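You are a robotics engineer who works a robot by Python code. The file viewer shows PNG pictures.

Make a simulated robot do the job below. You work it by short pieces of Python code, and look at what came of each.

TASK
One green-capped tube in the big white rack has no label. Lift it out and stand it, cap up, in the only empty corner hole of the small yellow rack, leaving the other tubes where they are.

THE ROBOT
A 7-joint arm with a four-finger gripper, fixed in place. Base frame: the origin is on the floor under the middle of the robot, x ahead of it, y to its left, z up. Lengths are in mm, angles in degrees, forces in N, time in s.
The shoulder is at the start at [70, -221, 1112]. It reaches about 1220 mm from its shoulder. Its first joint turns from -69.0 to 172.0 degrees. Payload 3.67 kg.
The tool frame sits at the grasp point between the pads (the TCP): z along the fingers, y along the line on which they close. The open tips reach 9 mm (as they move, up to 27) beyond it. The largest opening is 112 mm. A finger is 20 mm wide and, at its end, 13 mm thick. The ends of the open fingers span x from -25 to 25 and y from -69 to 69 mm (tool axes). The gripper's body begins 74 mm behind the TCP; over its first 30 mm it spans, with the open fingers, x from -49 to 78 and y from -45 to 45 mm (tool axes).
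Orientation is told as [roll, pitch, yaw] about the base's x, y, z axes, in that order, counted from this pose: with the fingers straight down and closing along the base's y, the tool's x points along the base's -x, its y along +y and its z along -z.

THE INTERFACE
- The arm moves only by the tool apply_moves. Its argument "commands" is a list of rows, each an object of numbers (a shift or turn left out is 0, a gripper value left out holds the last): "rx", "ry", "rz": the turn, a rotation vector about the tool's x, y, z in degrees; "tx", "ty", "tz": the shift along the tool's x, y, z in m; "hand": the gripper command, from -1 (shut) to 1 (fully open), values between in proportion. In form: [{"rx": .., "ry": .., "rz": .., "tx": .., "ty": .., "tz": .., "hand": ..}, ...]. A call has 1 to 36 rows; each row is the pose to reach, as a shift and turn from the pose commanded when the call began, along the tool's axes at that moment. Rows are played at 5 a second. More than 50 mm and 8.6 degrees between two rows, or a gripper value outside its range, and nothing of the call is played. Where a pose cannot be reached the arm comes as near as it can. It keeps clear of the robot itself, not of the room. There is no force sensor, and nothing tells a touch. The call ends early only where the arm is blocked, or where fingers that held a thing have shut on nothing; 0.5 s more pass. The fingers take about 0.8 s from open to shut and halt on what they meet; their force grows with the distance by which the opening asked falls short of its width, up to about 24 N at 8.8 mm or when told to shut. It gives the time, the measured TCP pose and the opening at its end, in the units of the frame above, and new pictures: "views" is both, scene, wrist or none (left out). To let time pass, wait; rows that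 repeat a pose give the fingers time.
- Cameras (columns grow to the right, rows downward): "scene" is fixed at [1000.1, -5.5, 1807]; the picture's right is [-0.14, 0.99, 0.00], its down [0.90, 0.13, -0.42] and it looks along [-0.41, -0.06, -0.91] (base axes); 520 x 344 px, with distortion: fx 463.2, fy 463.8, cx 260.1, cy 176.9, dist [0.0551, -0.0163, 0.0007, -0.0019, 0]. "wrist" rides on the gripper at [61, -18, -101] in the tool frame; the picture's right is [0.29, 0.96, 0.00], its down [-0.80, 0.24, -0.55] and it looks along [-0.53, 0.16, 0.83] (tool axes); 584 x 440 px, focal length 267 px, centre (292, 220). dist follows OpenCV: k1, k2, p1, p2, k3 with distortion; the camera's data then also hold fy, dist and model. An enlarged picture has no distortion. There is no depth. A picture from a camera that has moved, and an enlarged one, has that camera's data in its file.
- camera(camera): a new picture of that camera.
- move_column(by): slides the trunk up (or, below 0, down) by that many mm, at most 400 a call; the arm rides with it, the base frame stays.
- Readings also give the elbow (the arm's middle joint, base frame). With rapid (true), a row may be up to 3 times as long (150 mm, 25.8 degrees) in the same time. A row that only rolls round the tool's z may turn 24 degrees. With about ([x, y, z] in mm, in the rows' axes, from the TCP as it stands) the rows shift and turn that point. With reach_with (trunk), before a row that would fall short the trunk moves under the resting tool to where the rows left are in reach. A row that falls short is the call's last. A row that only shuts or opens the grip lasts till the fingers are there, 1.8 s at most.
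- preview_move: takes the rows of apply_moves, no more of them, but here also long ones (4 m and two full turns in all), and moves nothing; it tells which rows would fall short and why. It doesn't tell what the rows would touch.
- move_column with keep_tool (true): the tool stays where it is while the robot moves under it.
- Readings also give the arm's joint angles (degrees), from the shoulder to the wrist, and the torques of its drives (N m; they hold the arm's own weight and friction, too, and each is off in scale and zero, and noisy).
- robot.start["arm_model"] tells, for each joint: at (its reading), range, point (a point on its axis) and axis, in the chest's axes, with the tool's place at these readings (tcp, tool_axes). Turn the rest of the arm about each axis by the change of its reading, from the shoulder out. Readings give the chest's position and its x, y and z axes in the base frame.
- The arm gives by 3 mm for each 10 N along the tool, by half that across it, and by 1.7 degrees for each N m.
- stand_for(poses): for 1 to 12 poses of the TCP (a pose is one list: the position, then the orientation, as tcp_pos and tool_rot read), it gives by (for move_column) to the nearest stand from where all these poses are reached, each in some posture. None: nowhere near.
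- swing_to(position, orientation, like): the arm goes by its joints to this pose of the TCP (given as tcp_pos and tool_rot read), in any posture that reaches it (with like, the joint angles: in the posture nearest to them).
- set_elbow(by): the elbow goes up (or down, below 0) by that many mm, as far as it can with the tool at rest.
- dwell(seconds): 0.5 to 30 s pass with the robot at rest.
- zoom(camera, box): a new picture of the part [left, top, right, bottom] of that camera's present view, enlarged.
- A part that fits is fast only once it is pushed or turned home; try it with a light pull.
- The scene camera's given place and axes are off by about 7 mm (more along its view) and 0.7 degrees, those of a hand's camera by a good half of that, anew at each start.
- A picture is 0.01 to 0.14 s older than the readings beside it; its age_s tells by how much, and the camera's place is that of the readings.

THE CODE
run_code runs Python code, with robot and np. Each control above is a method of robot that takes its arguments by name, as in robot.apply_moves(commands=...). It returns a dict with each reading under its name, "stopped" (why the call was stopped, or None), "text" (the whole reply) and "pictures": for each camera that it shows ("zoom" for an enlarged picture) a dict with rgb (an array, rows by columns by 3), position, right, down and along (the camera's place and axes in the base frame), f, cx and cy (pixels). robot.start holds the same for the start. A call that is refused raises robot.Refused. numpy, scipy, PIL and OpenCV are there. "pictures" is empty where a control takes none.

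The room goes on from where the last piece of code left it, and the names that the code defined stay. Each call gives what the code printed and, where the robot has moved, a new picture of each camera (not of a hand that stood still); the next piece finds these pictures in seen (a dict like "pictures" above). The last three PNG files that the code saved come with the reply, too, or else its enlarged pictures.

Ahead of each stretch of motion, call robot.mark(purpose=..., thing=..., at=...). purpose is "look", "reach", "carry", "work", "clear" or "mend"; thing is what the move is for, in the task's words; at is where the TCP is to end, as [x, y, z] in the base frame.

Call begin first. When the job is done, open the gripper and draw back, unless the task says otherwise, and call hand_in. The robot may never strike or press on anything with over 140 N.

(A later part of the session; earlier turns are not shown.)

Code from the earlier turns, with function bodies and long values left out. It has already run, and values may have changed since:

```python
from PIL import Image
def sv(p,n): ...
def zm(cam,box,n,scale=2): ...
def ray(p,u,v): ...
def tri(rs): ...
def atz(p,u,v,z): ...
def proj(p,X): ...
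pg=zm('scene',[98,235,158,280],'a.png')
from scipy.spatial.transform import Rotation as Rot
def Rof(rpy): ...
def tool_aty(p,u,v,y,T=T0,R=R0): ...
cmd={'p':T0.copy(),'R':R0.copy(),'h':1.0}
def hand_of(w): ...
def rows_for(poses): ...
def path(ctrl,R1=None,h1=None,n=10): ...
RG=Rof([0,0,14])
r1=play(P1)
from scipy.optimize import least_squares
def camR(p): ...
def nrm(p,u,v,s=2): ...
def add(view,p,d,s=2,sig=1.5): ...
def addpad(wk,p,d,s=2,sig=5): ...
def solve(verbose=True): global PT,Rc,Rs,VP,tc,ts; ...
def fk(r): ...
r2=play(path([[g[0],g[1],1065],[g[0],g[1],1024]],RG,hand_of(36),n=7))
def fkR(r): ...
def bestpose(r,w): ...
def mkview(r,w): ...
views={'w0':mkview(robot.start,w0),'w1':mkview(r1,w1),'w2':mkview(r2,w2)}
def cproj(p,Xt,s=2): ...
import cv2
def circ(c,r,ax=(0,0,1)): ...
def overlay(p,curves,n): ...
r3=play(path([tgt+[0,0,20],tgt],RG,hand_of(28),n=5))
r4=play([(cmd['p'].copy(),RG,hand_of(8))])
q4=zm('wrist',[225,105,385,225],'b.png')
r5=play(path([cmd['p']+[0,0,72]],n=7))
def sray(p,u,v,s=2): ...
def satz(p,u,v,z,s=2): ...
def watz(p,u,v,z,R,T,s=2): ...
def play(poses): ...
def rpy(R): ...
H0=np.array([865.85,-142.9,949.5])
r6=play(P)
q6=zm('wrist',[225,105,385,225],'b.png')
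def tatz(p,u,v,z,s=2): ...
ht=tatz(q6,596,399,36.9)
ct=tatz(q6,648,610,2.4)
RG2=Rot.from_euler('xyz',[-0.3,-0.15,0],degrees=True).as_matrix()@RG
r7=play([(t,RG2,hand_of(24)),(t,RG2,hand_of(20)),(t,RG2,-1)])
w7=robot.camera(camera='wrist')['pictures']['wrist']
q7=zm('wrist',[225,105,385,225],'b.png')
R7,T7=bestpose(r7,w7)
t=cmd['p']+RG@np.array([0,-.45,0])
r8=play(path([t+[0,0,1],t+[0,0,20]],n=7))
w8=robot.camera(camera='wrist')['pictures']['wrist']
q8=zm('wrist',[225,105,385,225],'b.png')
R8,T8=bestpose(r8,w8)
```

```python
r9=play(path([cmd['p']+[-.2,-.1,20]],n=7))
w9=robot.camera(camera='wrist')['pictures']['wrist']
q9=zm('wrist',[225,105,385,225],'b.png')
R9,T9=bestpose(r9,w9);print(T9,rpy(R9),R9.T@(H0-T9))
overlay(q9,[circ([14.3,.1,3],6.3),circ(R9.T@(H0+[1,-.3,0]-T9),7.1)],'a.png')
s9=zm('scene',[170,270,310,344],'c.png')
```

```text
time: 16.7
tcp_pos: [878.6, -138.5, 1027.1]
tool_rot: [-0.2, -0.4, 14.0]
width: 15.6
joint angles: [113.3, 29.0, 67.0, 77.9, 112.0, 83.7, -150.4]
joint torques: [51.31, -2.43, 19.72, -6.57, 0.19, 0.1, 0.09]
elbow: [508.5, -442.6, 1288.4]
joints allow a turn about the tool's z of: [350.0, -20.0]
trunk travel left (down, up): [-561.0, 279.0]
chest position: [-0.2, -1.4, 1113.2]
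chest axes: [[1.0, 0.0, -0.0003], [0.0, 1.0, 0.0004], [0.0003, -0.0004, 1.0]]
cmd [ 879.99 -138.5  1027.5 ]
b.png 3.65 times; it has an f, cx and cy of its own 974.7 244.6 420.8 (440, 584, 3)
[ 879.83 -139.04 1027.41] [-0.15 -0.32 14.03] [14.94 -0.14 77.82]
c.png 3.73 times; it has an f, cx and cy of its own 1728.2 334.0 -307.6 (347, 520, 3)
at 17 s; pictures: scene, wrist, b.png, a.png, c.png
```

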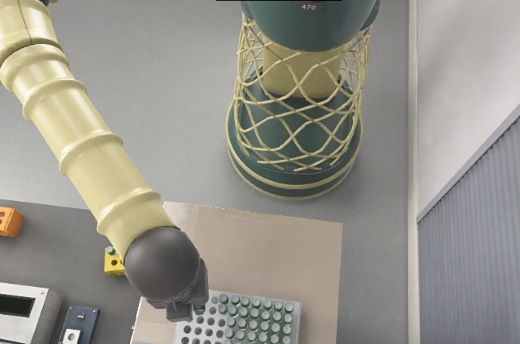

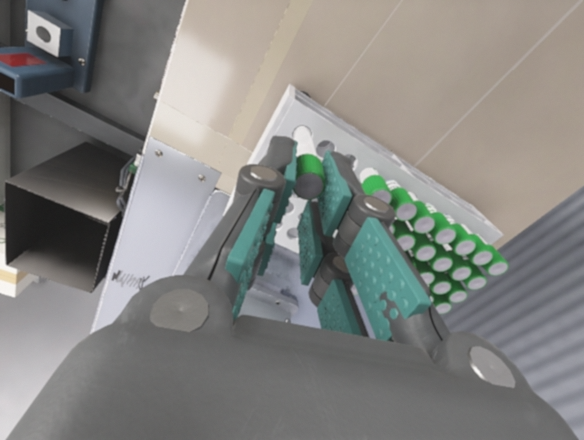

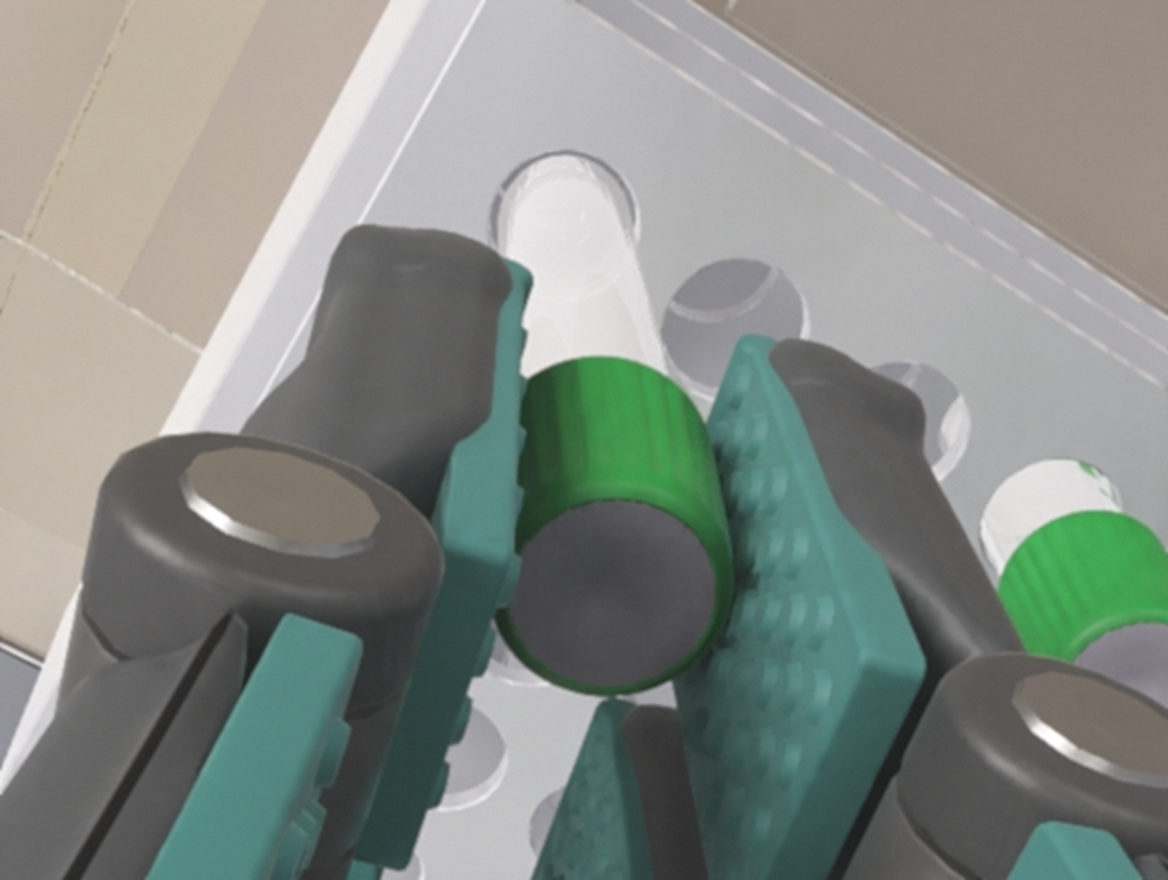

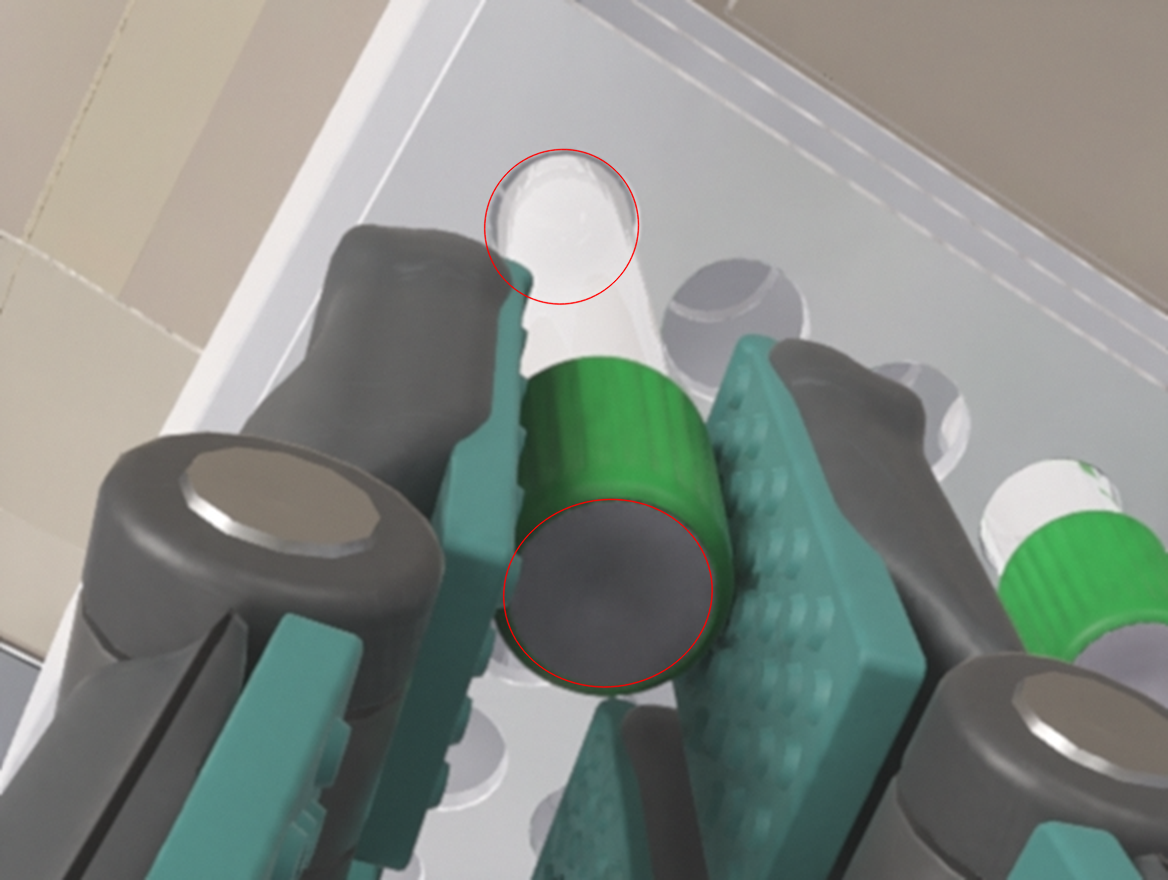

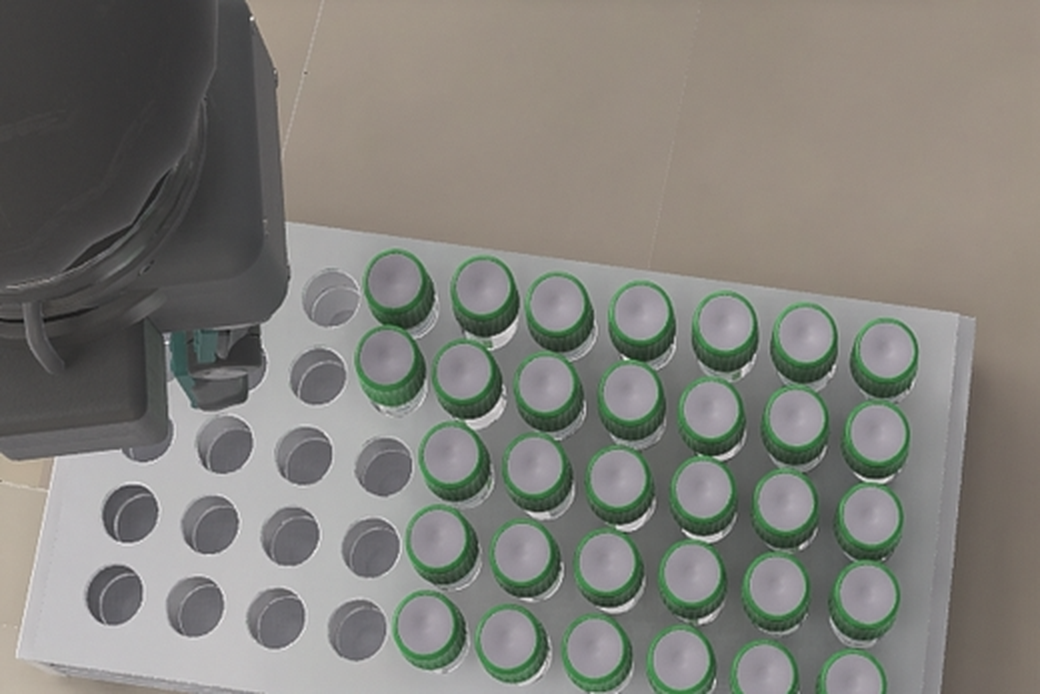

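```python
dw=(PT['cap']-ts)@Rs[:,2];dy=dw*0.01843/0.01493
o,d=sray(pg,234,219);cy_=o+d*dy/(d@Rs[:,2]);print(cy_)
for dz in (35,38,41):
    z=cy_[2]-dz;print(dz,satz(pg,309,421,z),satz(pg,447,408,z),satz(pg,450,278,z),satz(pg,309,421,z)+satz(pg,450,278,z)-satz(pg,447,408,z))
HY=satz(pg,309,421,cy_[2]-38)
tip=tatz(q9,564,227,77.8);print(tip)
g=HY-RG@np.array([14.2,0,0]);g[2]=965
P=path([cmd['p']+[0,0,45],cmd['p']+[0,0,60],[g[0],g[1],1090],[g[0],g[1],1030],g],n=16)
for p,_,_ in P: print(p,p+RG@[14.2,0,85])
print(robot.preview_move(commands=rows_for(P+[(g-[0,0,135],RG2,-1)]))['text'])
```

```text
[ 772.56 -358.17  832.85]
35 [ 791.47 -352.64  797.85] [ 787.06 -333.76  797.85] [ 768.63 -338.11  797.85] [ 773.05 -356.99  797.85]
38 [ 790.85 -353.68  794.85] [ 786.42 -334.74  794.85] [ 767.94 -339.1   794.85] [ 772.37 -358.04  794.85]
41 [ 790.22 -354.72  791.85] [ 785.78 -335.73  791.85] [ 767.24 -340.1   791.85] [ 771.68 -359.09  791.85]
[14.21 -0.45 77.8 ]
[ 879.98 -138.5  1030.52] [ 866.21 -141.94  945.52]
[ 879.86 -138.86 1039.45] [ 866.08 -142.3   954.45]
[ 878.4  -142.97 1053.17] [ 864.62 -146.4   968.17]
[ 873.34 -157.18 1065.16] [ 859.56 -160.61  980.16]
[ 865.67 -178.73 1071.54] [ 851.89 -182.17  986.54]
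[ 856.59 -204.22 1073.83] [ 842.82 -207.66  988.83]
[ 846.72 -231.97 1072.74] [ 832.94 -235.41  987.74]
[ 836.55 -260.55 1068.33] [ 822.77 -263.98  983.33]
[ 826.64 -288.39 1060.25] [ 812.86 -291.83  975.25]
[ 817.69 -313.54 1047.84] [ 803.91 -316.98  962.84]
[ 810.67 -333.25 1030.66] [ 796.9  -336.69  945.66]
[ 806.56 -344.81 1010.39] [ 792.78 -348.25  925.39]
[ 805.01 -349.16  991.45] [ 791.23 -352.6   906.45]
[ 804.66 -350.14  976.96] [ 790.88 -353.58  891.96]
[ 804.63 -350.24  968.02] [ 790.85 -353.68  883.02]
[ 804.63 -350.24  965.  ] [ 790.85 -353.68  880.  ]
every row is in reach
at 17 s; pictures: scene, wrist
```

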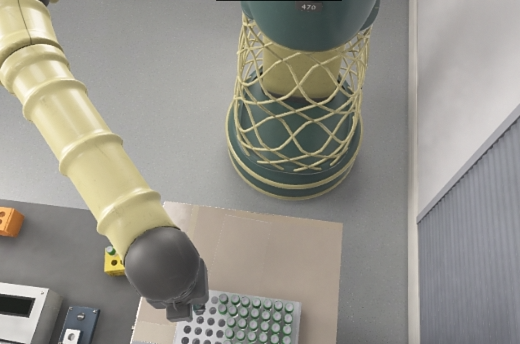

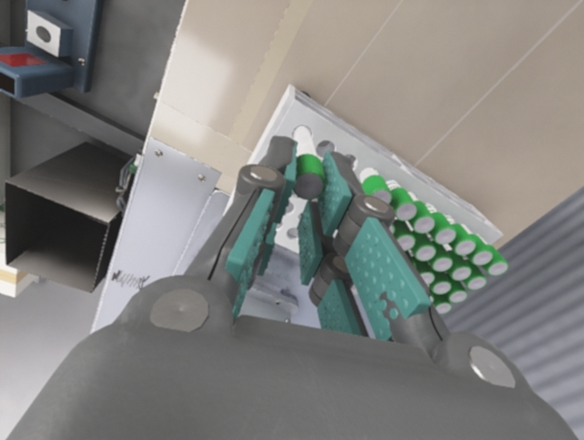

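```python
robot.mark(purpose='carry',thing='unlabelled green-capped tube',at=[804.6,-350.2,836])
P=path([cmd['p']+[0,0,25],cmd['p']+[0,0,45],cmd['p']+[0,0,55],[g[0],g[1],1085],[g[0],g[1],1030],g],n=18)
r10=play(P)
w10=robot.camera(camera='wrist')['pictures']['wrist']
q10=zm('wrist',[260,55,400,160],'a.png')
q10b=zm('wrist',[225,105,385,225],'b.png')
R10,T10=bestpose(r10,w10);print(T10,rpy(R10),R10.T@(HY-T10))
s10=zm('scene',[40,210,190,310],'c.png')
```

```text
time: 20.5
tcp_pos: [805.5, -351.4, 965.2]
tool_rot: [-0.5, 0.1, 14.0]
width: 15.6
joint angles: [115.1, 50.3, 61.8, 91.6, 105.2, 81.9, -157.8]
joint torques: [45.24, -8.96, 22.71, -3.05, -0.04, 0.01, 0.13]
elbow: [397.7, -600.1, 1250.1]
joints allow a turn about the tool's z of: [360.0, -10.0]
trunk travel left (down, up): [-561.0, 279.0]
chest position: [-0.7, -1.4, 1111.5]
chest axes: [[1.0, -0.0001, -0.0003], [0.0001, 1.0, 0.0007], [0.0003, -0.0007, 1.0]]
cmd [ 804.63 -350.24  965.  ]
a.png 4.17 times; it has an f, cx and cy of its own 1113.9 133.5 689.3 (440, 584, 3)
b.png 3.65 times; it has an f, cx and cy of its own 974.7 244.6 420.8 (440, 584, 3)
[ 805.29 -351.6   964.43] [-0.54  0.18 14.03] [ 13.98   3.07 169.6 ]
c.png 3.49 times; it has an f, cx and cy of its own 1614.8 759.4 -113.6 (347, 520, 3)
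at 21 s; pictures: scene, wrist, a.png, b.png, c.png
```

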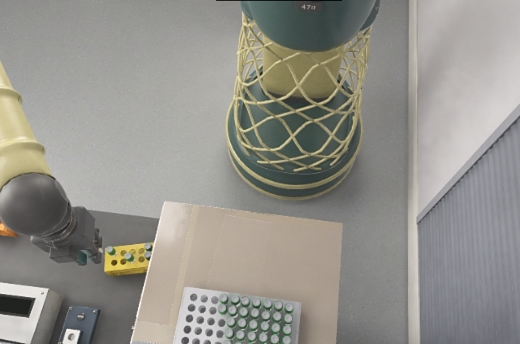

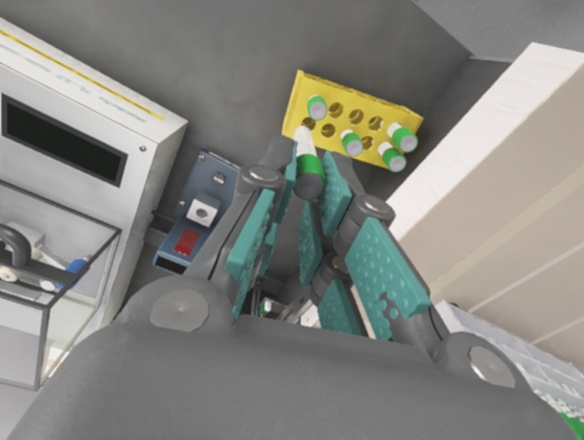

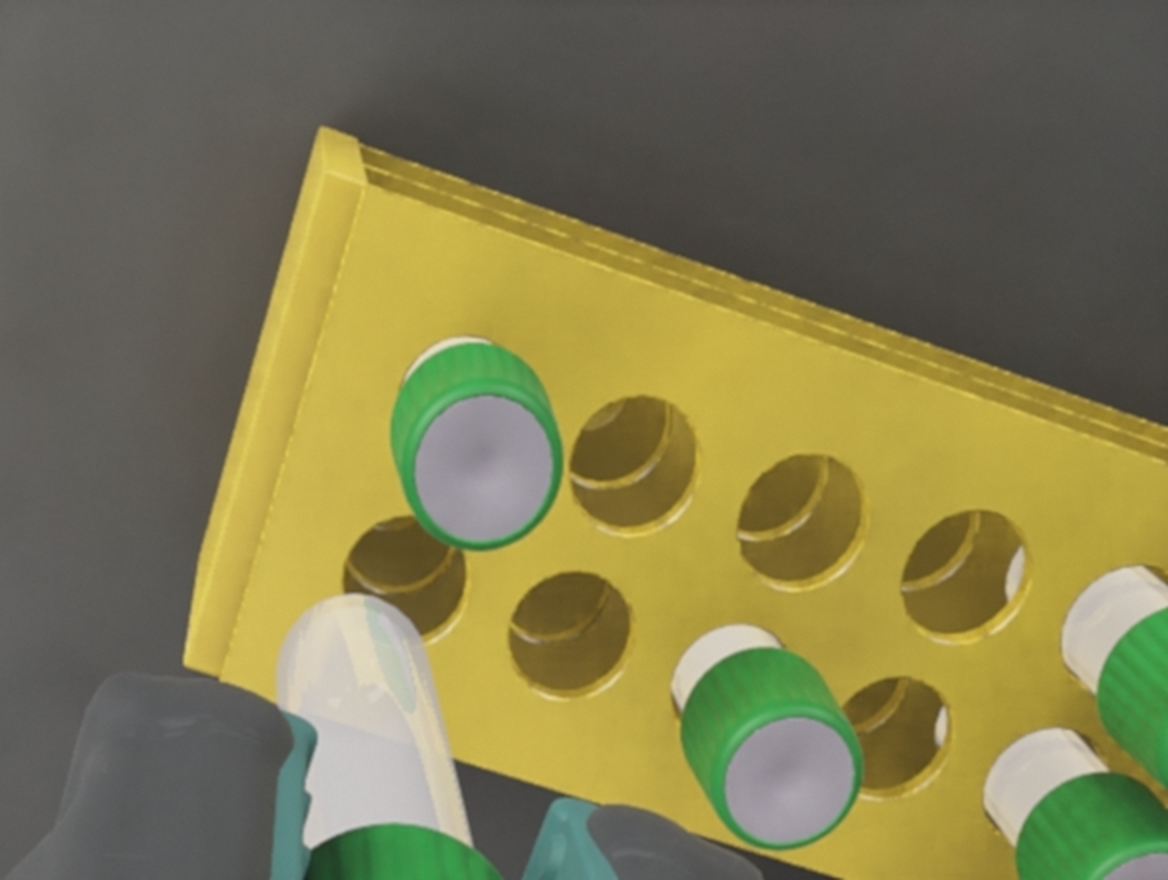

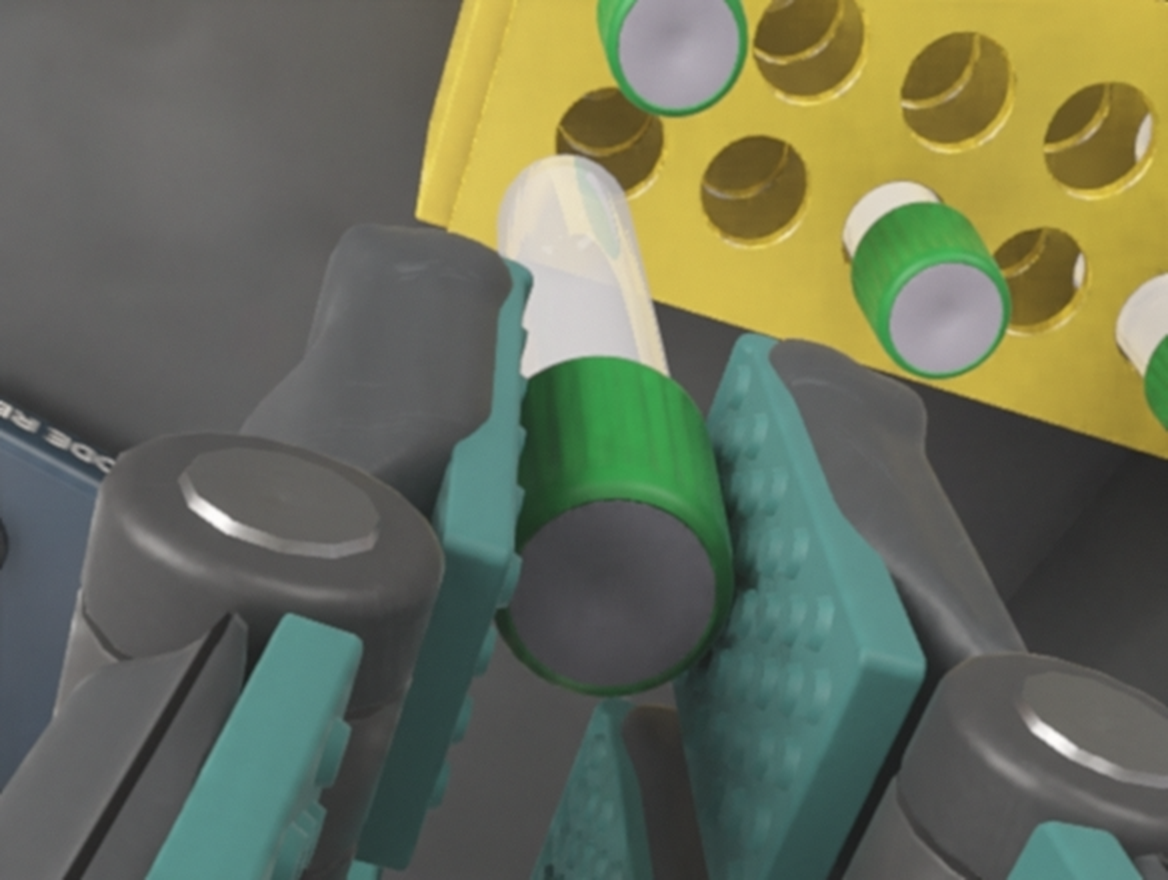

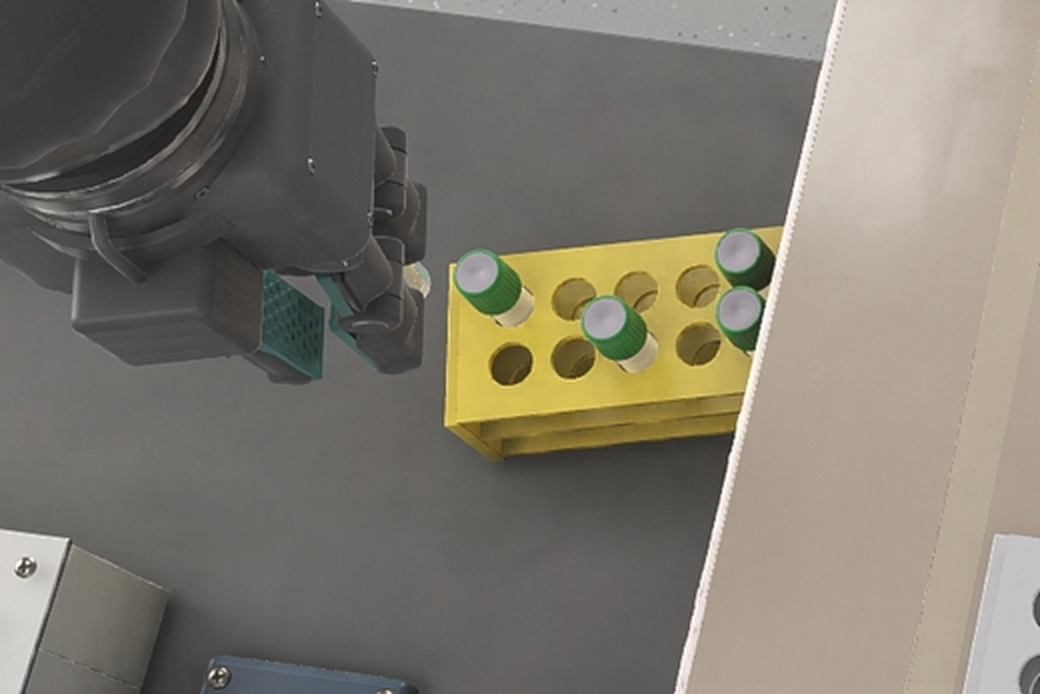

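```python
views['w10']=mkview(r10,w10)
add('s',pg,{'y10':(309,421),'y11':(447,408),'y01':(450,278),'y02':(587,263),'y03':(724,248),'y13':(724,377),'yc00':(234,216),'yc12':(518,319),'yk':(165,557)})
add('w10',q10,{'y10':(405,582),'y11':(571,635),'y01':(635,465),'y02':(803,522),'y03':(966,577),'y13':(889,738),'yc00':(483,468),'yc12':(789,781),'yk':(184,665)})
solve()
R,T=VP['w10'];print(T,R.T@(PT['y10']-T))
```

```text
cost 10.65700918047565 92
wrist [ 0.18 -0.31  0.01  2.54 -3.34 -2.51] [0.15 0.14 0.07 0.47 0.36 0.87]
scene [-0.04 -0.08 -0.34  1.49  1.13 -9.1 ]
views [[ 0.   -0.    0.01  0.02  0.05  0.03]
 [-0.01 -0.01 -0.    0.05 -0.11  0.16]
 [ 0.01  0.01  0.   -0.09  0.02 -0.13]
 [ 0.   -0.    0.    0.02  0.04 -0.03]]
pad [37, 62.1, 112.1] [ 0.06  0.04  0.37  0.   26.66 24.62  9.03]
c03 [865.81 -86.87 984.5 ] [0.58 0.65 1.38]
c04 [865.62 -67.65 984.49] [0.59 0.71 1.36]
c13 [884.29 -86.94 983.91] [0.61 0.65 1.38]
c14 [884.12 -67.93 983.61] [0.62 0.71 1.35]
cap [ 866.96 -144.41  983.98] [0.55 0.48 1.45]
h01 [ 866.44 -124.15  949.5 ] [0.55 0.59 1.51]
h02 [ 866.5  -105.05  950.01] [0.57 0.64 1.51]
h11 [ 884.9  -124.15  949.37] [0.59 0.59 1.49]
h12 [ 884.84 -105.03  949.58] [0.6  0.64 1.51]
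h20 [ 903.2  -143.27  949.48] [0.62 0.54 1.51]
h21 [ 903.2  -124.17  949.46] [0.63 0.59 1.47]
h22 [ 903.23 -104.97  949.43] [0.63 0.65 1.43]
h31 [ 921.88 -124.1   948.91] [0.73 0.61 1.56]
h32 [ 921.64 -105.07  949.45] [0.72 0.67 1.5 ]
h33 [921.7  -85.77 949.42] [0.75 0.74 1.62]
h41 [ 940.18 -124.17  949.06] [0.78 0.61 1.53]
ic [672.71 121.   896.11] [1.11 1.37 1.81]
rc [ 850.18 -163.6   946.62] [0.54 0.52 1.58]
scr [ 957.86 -236.31  898.7 ] [0.92 0.81 2.15]
y01 [ 773.33 -331.2   820.12] [0.62 0.64 1.5 ]
y02 [ 768.79 -312.65  820.44] [0.62 0.66 1.43]
y03 [ 764.24 -294.18  820.54] [0.62 0.69 1.37]
y10 [ 795.72 -345.41  820.16] [0.64 0.62 1.51]
y11 [ 791.23 -326.88  820.03] [0.63 0.64 1.45]
y13 [ 782.1  -289.9   820.22] [0.63 0.69 1.34]
yc00 [ 777.08 -350.65  855.17] [0.59 0.56 1.44]
yc12 [ 785.76 -309.1   854.89] [0.59 0.6  1.26]
yk [ 816.38 -361.14  817.44] [0.66 0.61 1.53]
[ 805.31 -351.56  964.4 ] [  7.36   9.63 144.18]
at 21 s; pictures: none, as the robot has not moved
```

```python
qt=zm('wrist',[262,120,362,200],'b.png')
def tray(p,u,v,s=2):
    d=Rc@np.r_[nrm(p,u,v,s),1];return tc,d/np.linalg.norm(d)
ctop=tatz(q10b,610,594,2.8);print(ctop)
def rs_(x):
    b=x[:3];r=x[3];a=(b-ctop)/np.linalg.norm(b-ctop);out=[]
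    for uv in [(498,228),(503,195),(525,166),(565,154),(600,165),(622,190)]:
        o,d=tray(q10b,*uv);out.append(np.linalg.norm(np.cross(b-o,d))-r)
    for uv in [(636,228),(655,305),(669,370)]:
        o,d=tray(q10b,*uv);n=np.cross(d,a);out.append(abs((b-o)@n)/np.linalg.norm(n)-r)
    out.append((x[0]-14.2)*.3)
    return out
S=least_squares(rs_,[14.2,-.4,78,6.2]);print(S.x,S.fun)
b=S.x[:3];o=tc
overlay(qt,[circ(ctop,6.3),circ(b,S.x[3],b-o)]+[circ(ctop+(b-ctop)*f,S.x[3]) for f in (.35,.55,.75)],'a.png')
```

```text
b.png 5.50 times; it has an f, cx and cy of its own 1468.7 182.0 550.0 (440, 584, 3)
[14.54  0.19  2.8 ]
[14.07 -0.32 78.64  6.33] [-0.14  0.03  0.13 -0.   -0.09 -0.19  0.03  0.15  0.09 -0.04]
at 21 s; pictures: b.png, a.png
```

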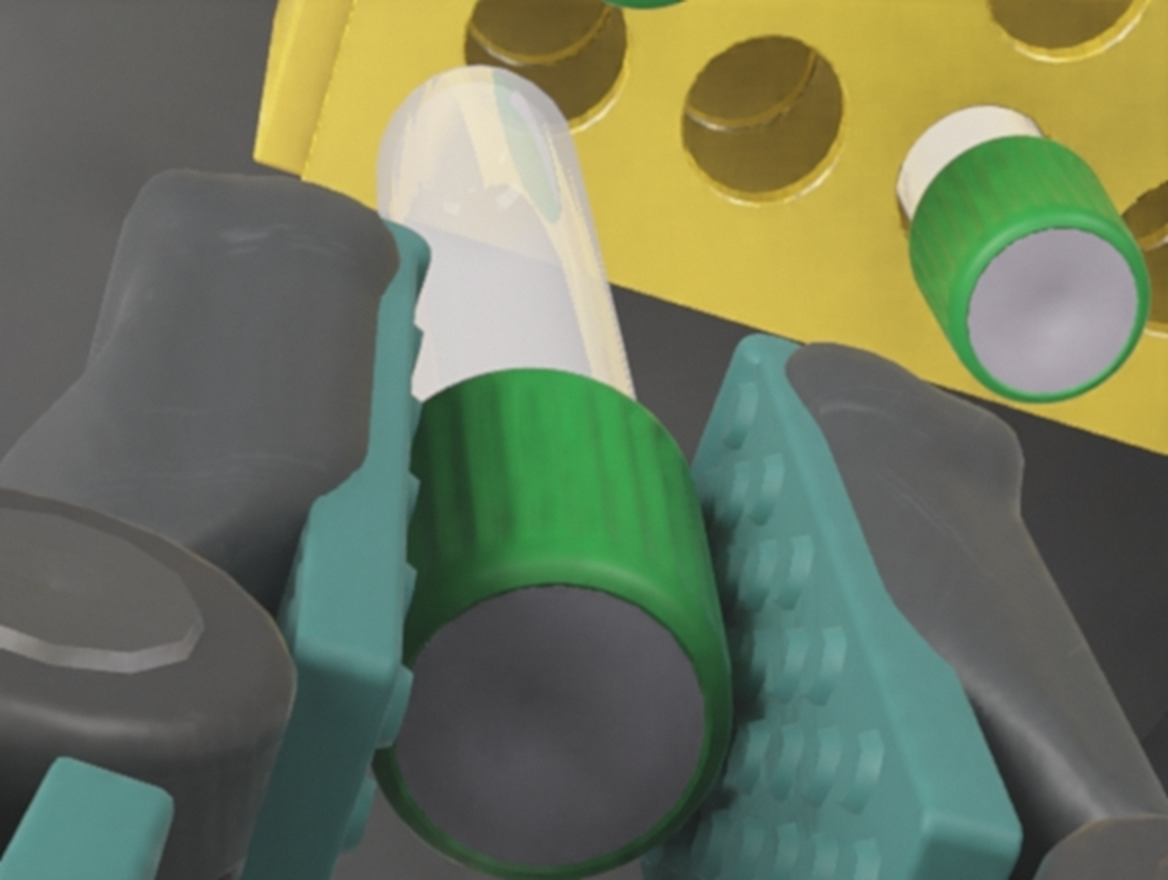

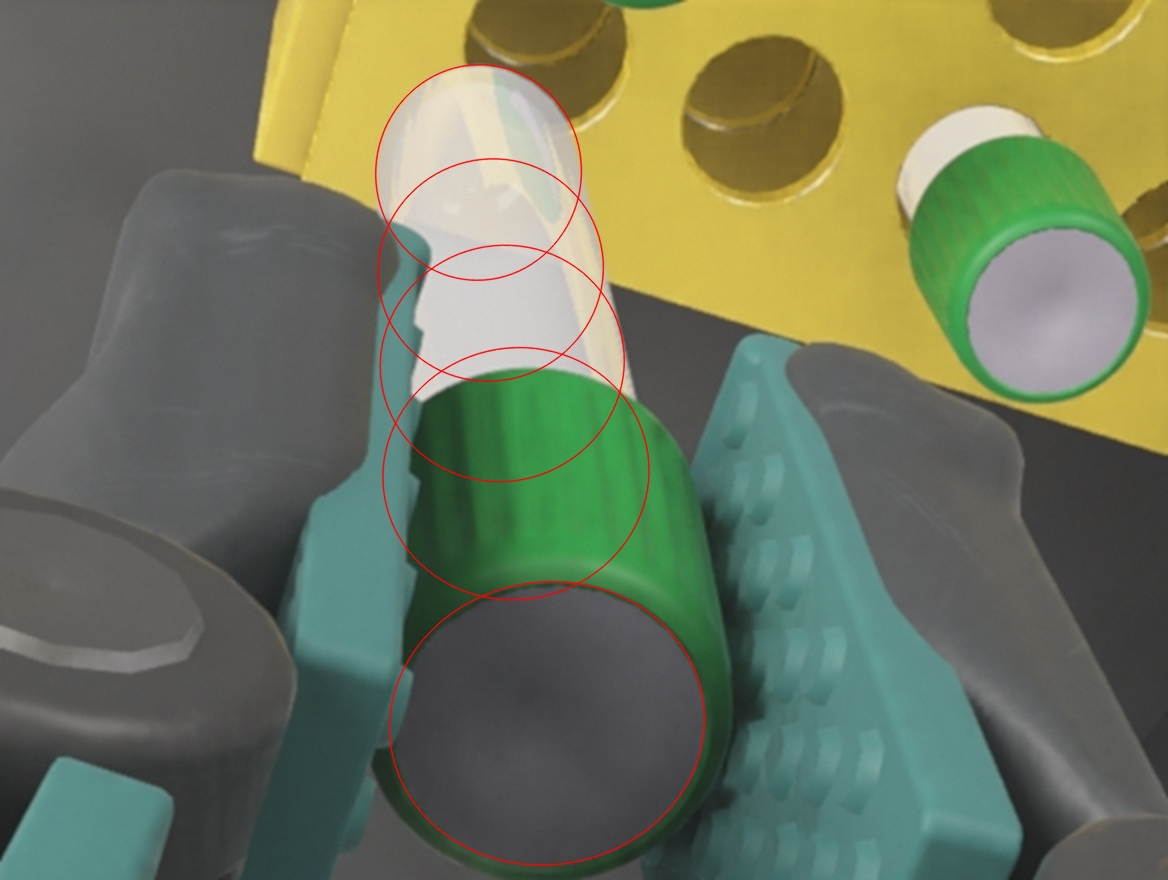

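```python
B=np.array([14.1,-0.35,78.6]);AX=B-np.array([14.45,0.15,2.8]);AX/=np.linalg.norm(AX)
HY=PT['y10'].copy();HY[2]=820.1
def upright(R):
    v=R@AX;c=np.cross(v,[0,0,-1]);return Rot.from_rotvec(c).as_matrix()
def target(R,T,zb,H=None,gain=1):
    H=HY if H is None else H
    D=Rot.from_rotvec(gain*Rot.from_matrix(upright(R)).as_rotvec()).as_matrix();Rn=D@R;Tn=np.array([H[0],H[1],zb])-Rn@B
    return cmd['p']+Tn-T,D@cmd['R']
t,Rn=target(R,T,HY[2]+4+6.3);print(t,rpy(Rn))
robot.mark(purpose='carry',thing='unlabelled green-capped tube',at=[round(float(t[0]),1),round(float(t[1]),1),858.5])
r11=play(path([t+[0,0,42],t+[0,0,25],t],Rn,n=8))
w11=robot.camera(camera='wrist')['pictures']['wrist']
q11=zm('wrist',[265,85,405,190],'a.png')
R11,T11=bestpose(r11,w11);print(T11,rpy(R11),R11.T@(HY-T11),R11@AX)
overlay(q11,[circ(R11.T@(PT[k]-T11),7) for k in ('y10','y11','y02')],'b.png')
s11=zm('scene',[80,230,155,280],'c.png')
```

```text
[ 809.11 -340.76  909.54] [ 0.59  0.01 14.  ]
time: 22.4
tcp_pos: [808.1, -340.9, 907.5]
tool_rot: [0.5, 0.1, 14.0]
width: 15.6
joint angles: [111.3, 49.6, 60.8, 91.7, 104.1, 77.3, -157.1]
joint torques: [46.06, -7.24, 20.81, -2.69, 0.07, -0.07, 0.09]
elbow: [413.0, -598.5, 1223.5]
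joints allow a turn about the tool's z of: [360.0, -10.0]
trunk travel left (down, up): [-561.0, 279.0]
chest position: [-0.6, -1.4, 1111.5]
chest axes: [[1.0, 0.0, -0.0004], [0.0, 1.0, 0.0008], [0.0004, -0.0008, 1.0]]
cmd [ 809.11 -340.76  909.54]
a.png 4.17 times; it has an f, cx and cy of its own 1113.9 112.6 564.1 (440, 584, 3)
[ 808.34 -341.02  907.05] [ 0.48  0.16 14.05] [13.07 -1.93 86.97] [ 0.  0. -1.]
c.png 6.96 times; it has an f, cx and cy of its own 3221.8 1242.3 -364.8 (347, 520, 3)
at 22 s; pictures: scene, wrist, a.png, b.png, c.png
```

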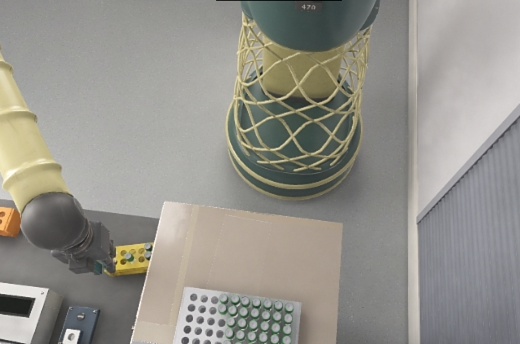

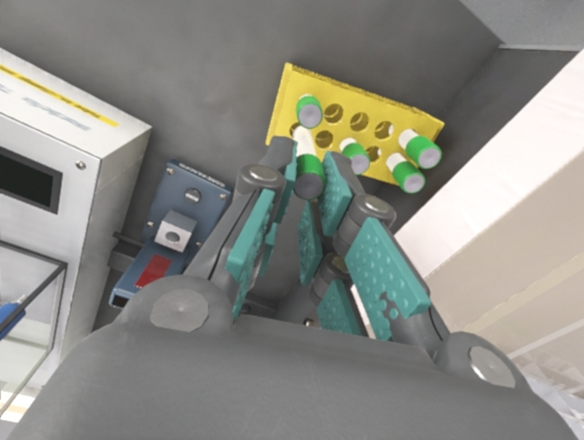

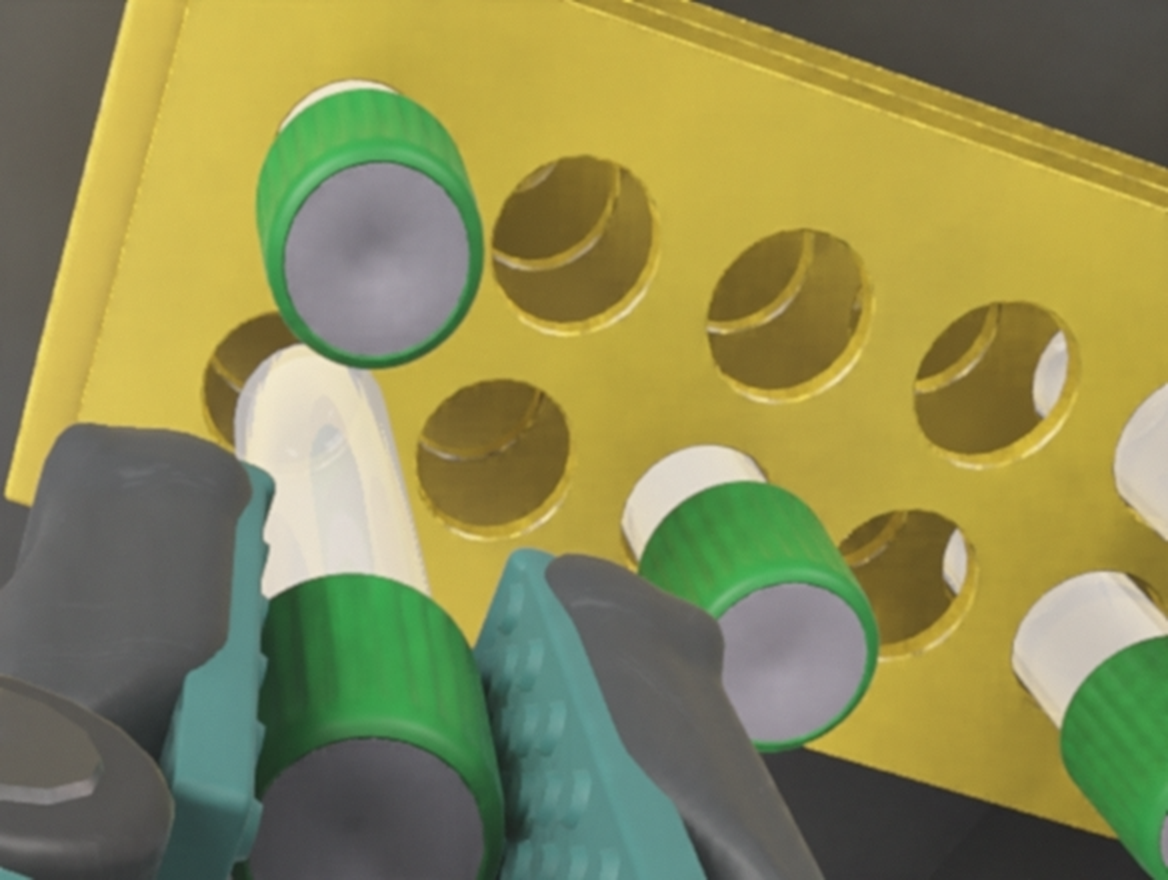

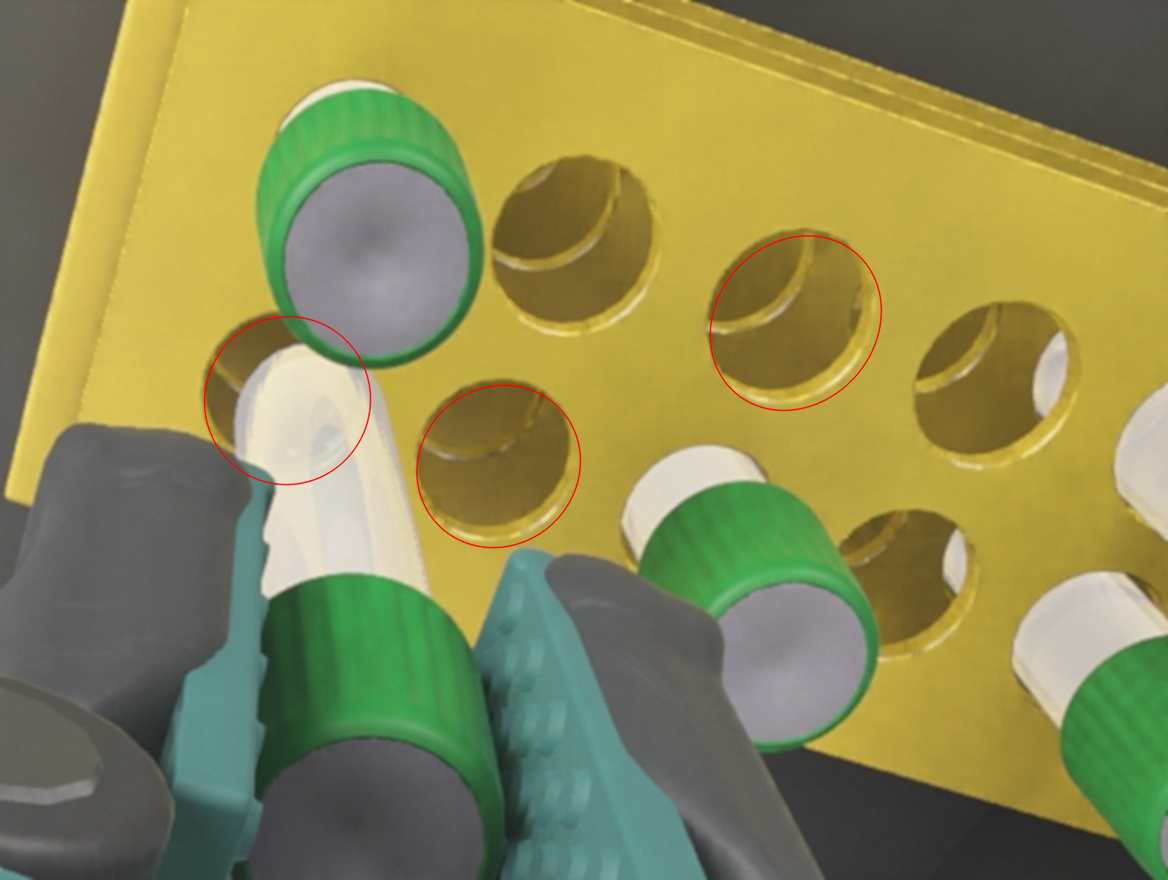

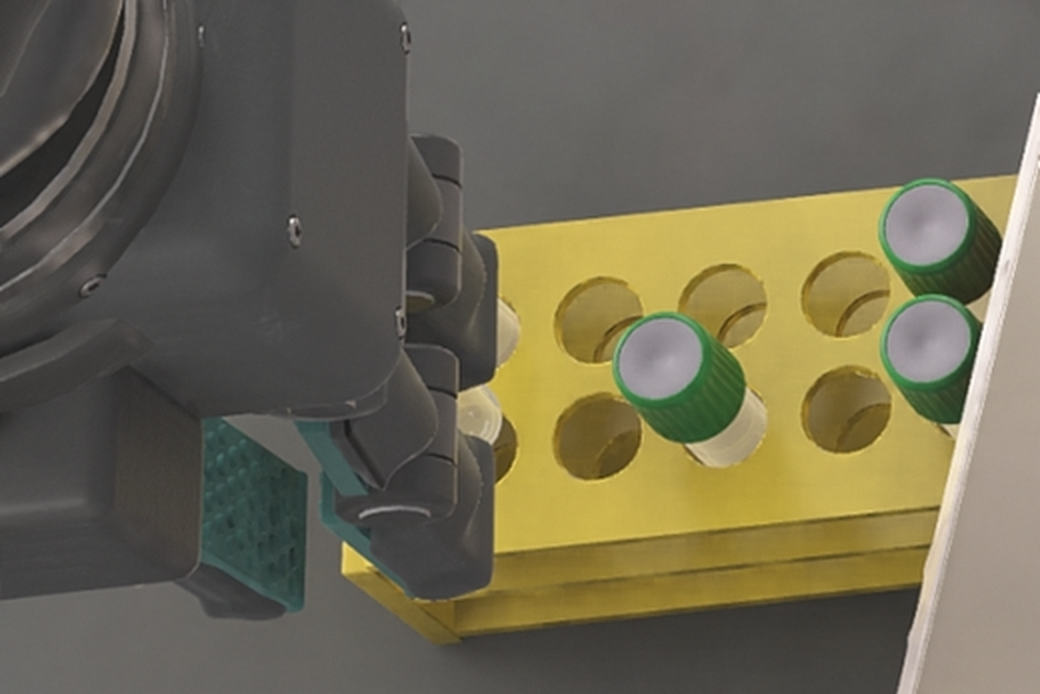

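```python
views['w11']=mkview(r11,w11)
add('w11',q11,{'y11':(495,460),'y01':(576,245),'y02':(791,316),'y03':(997,385),'y13':(901,584),'yc00':(377,258)})
solve(False)
R,T=VP['w11'];print(T,rpy(R),PT['y10'],R.T@(PT['y10']-T),T+R@B,R.T@(PT['yc00']-T),R.T@(PT['yc12']-T),tc)
s11b=zm('scene',[100,250,130,270],'b.png')
def sproj(p,X,s=2):
    q=(np.atleast_2d(X)-ts)@Rs
    return np.c_[(p['cx']+p['f']*q[:,0]/q[:,2])*s-.5,(p['cy']+p['f']*q[:,1]/q[:,2])*s-.5]
def soverlay(p,curves,n):
    im=np.array(Image.fromarray(p['rgb']).resize((p['rgb'].shape[1]*2,p['rgb'].shape[0]*2),Image.LANCZOS))
    for c in curves: cv2.polylines(im,[np.round(sproj(p,c)*16).astype(np.int32)],False,(255,0,0),1,cv2.LINE_AA,4)
    Image.fromarray(im).save(n)
soverlay(s11b,[circ(T+R@B,6.3,T+R@B-ts),circ(PT['y10'],6.9),circ(PT['y11'],6.9)],'a.png')
```

```text
[ 808.52 -340.79  907.15] [ 0.49  0.16 14.05] [ 795.53 -345.74  819.79] [13.57 -2.39 87.38] [ 794.55 -343.95  828.59] [33.03 -2.65 52.45] [14.49 35.6  52.92] [  63.57  -21.67 -103.28]
b.png 15.82 times; it has an f, cx and cy of its own 7326.6 2533.8 -1128.0 (347, 520, 3)
at 22 s; pictures: b.png, a.png
```

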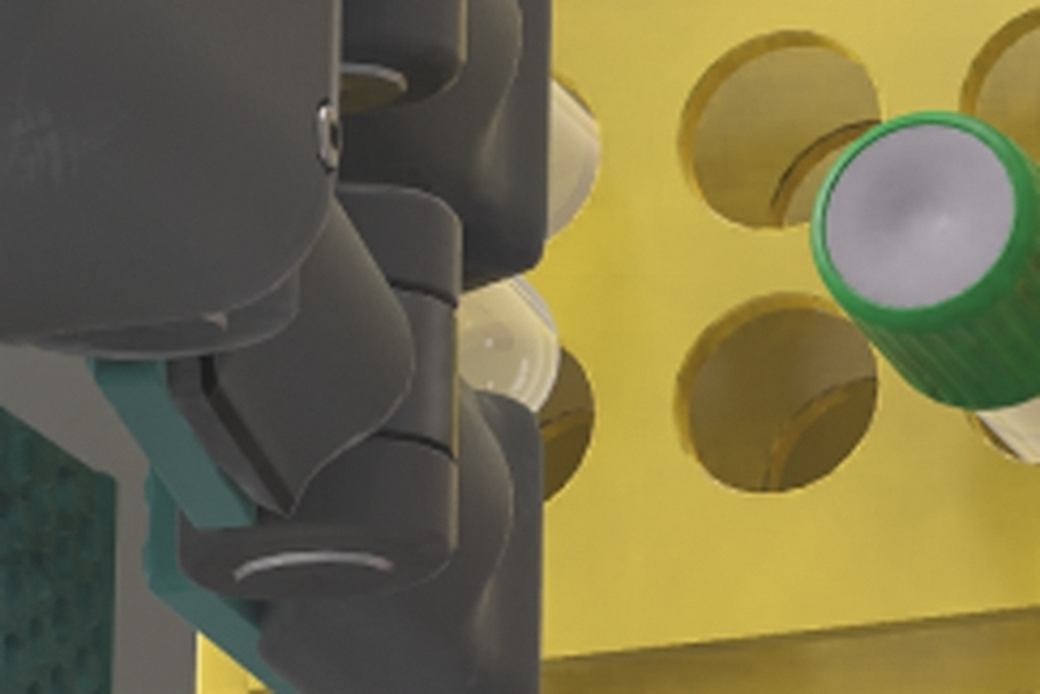

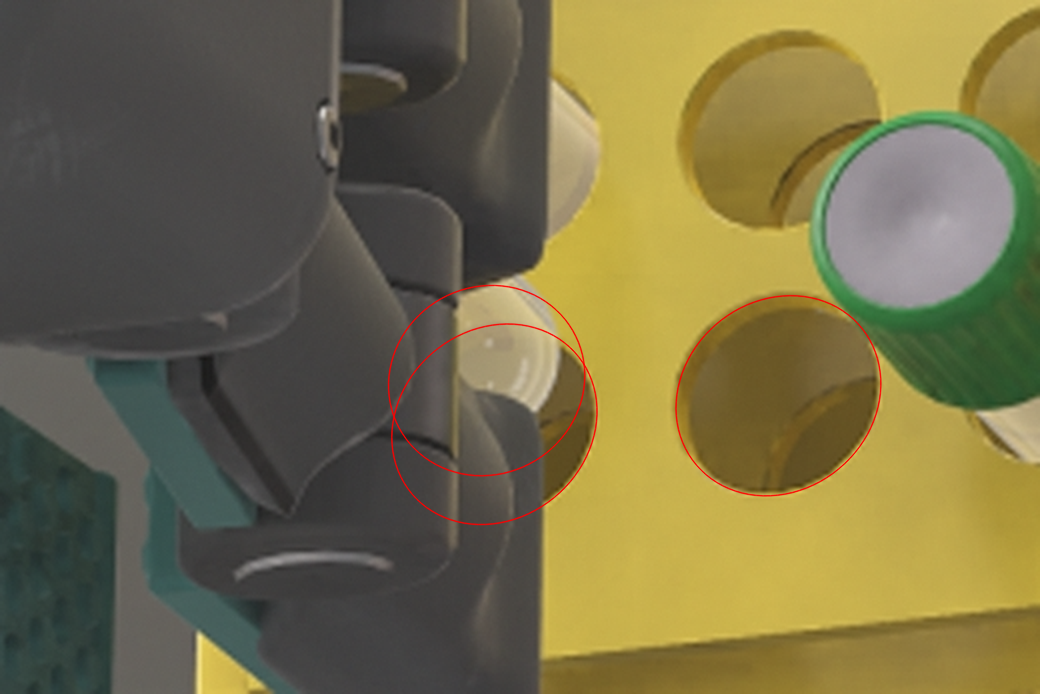

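```python
print(sproj(s11,[T+R@np.array([-25,-7.6,26.3]),T+R@np.array([-5,-7.6,26.3])]),'seen (303,610),(305,473)')
o=T+R@tc;d=R@(B-tc);d/=np.linalg.norm(d)
X,e=tri([(o,d),sray(s11b,467,360)]);print(X,e,R.T@(X-T),X-PT['y10'])
Rq,Tq=VP['w10'];print(sproj(s10,[Tq+Rq@np.array([-25,-7.6,26.3]),Tq+Rq@B,Tq+Rq@(R.T@(X-T))]))
pl=zm('scene',[92,255,116,277],'b.png')
def box(x0,x1,y,z0,z1): return np.array([T+R@np.array(v) for v in [(x0,y,z0),(x0,y,z1),(x1,y,z1),(x1,y,z0)]])
soverlay(pl,[box(-25,-5,-7.7,0,26.3),circ(X,6.15,X-ts)],'a.png')
```

```text
[[306.6  610.79]
 [310.45 473.59]] seen (303,610),(305,473)
[ 793.95 -344.54  831.45] [np.float64(0.07855888284568315), np.float64(0.07855888284565847)] [14.83 -0.75 75.73] [-1.57  1.2  11.67]
[[323.39 378.33]
 [413.49 287.38]
 [409.16 282.38]]
b.png 15.82 times; it has an f, cx and cy of its own 7326.6 2703.9 -1220.5 (347, 520, 3)
at 22 s; pictures: b.png, a.png
```

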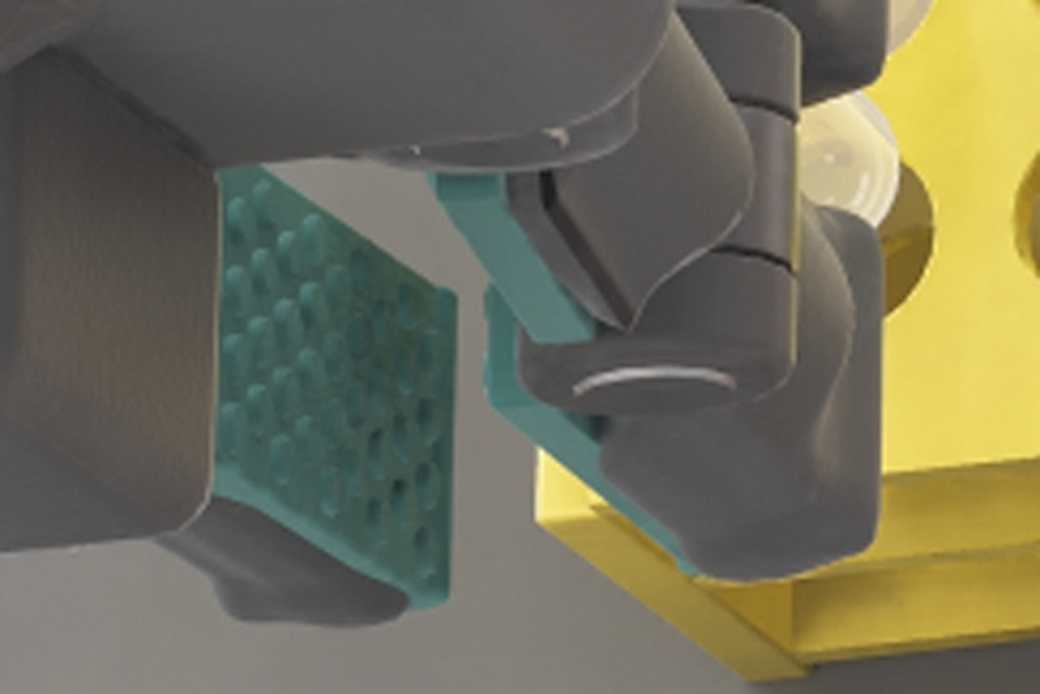

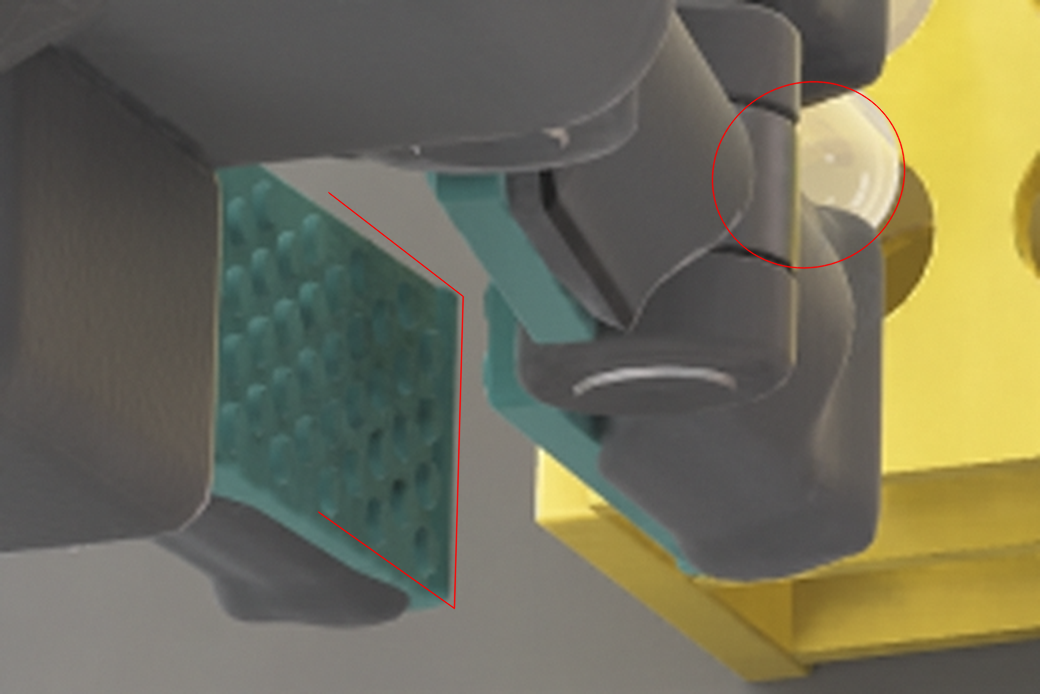

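```python
B=np.array([14.75,-0.7,76.]);HY=PT['y10'].copy()
t=cmd['p']+[1.5,-1.3,-9]
r12=play(path([t+[0,0,7],t],n=4))
def look(r,tag='y'):
    w=robot.camera(camera='wrist')['pictures']['wrist']
    q=zm('wrist',[265,85,405,190],'a.png')
    R,T=bestpose(r,w);print(T,rpy(R),R.T@(HY-T),T+R@B-HY)
    s=zm('scene',[80,230,155,280],'c.png')
    return w,q,s,R,T
w12,q12,s12,R12,T12=look(r12)
q12b=zm('wrist',[275,110,345,162],'b.png')
```

```text
time: 23.5
tcp_pos: [810.6, -341.5, 899.8]
tool_rot: [0.5, 0.1, 14.0]
width: 15.6
joint angles: [110.7, 49.4, 60.6, 91.4, 103.8, 76.7, -157.2]
joint torques: [46.06, -7.16, 21.23, -2.79, 0.02, 0.05, 0.08]
elbow: [421.2, -594.4, 1222.1]
joints allow a turn about the tool's z of: [360.0, -10.0]
trunk travel left (down, up): [-561.0, 279.0]
chest position: [-0.6, -1.2, 1111.5]
chest axes: [[1.0, 0.0, -0.0004], [0.0, 1.0, 0.0006], [0.0004, -0.0006, 1.0]]
cmd [ 810.61 -342.06  900.54]
a.png 4.17 times; it has an f, cx and cy of its own 1113.9 112.6 564.1 (440, 584, 3)
[ 810.43 -341.52  898.62] [ 0.44  0.18 14.07] [15.24 -1.07 78.88] [0.4  0.46 2.88]
c.png 6.96 times; it has an f, cx and cy of its own 3221.8 1242.3 -364.8 (347, 520, 3)
b.png 8.34 times; it has an f, cx and cy of its own 2227.9 141.8 920.8 (440, 584, 3)
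at 24 s; pictures: scene, wrist, a.png, c.png, b.png
```

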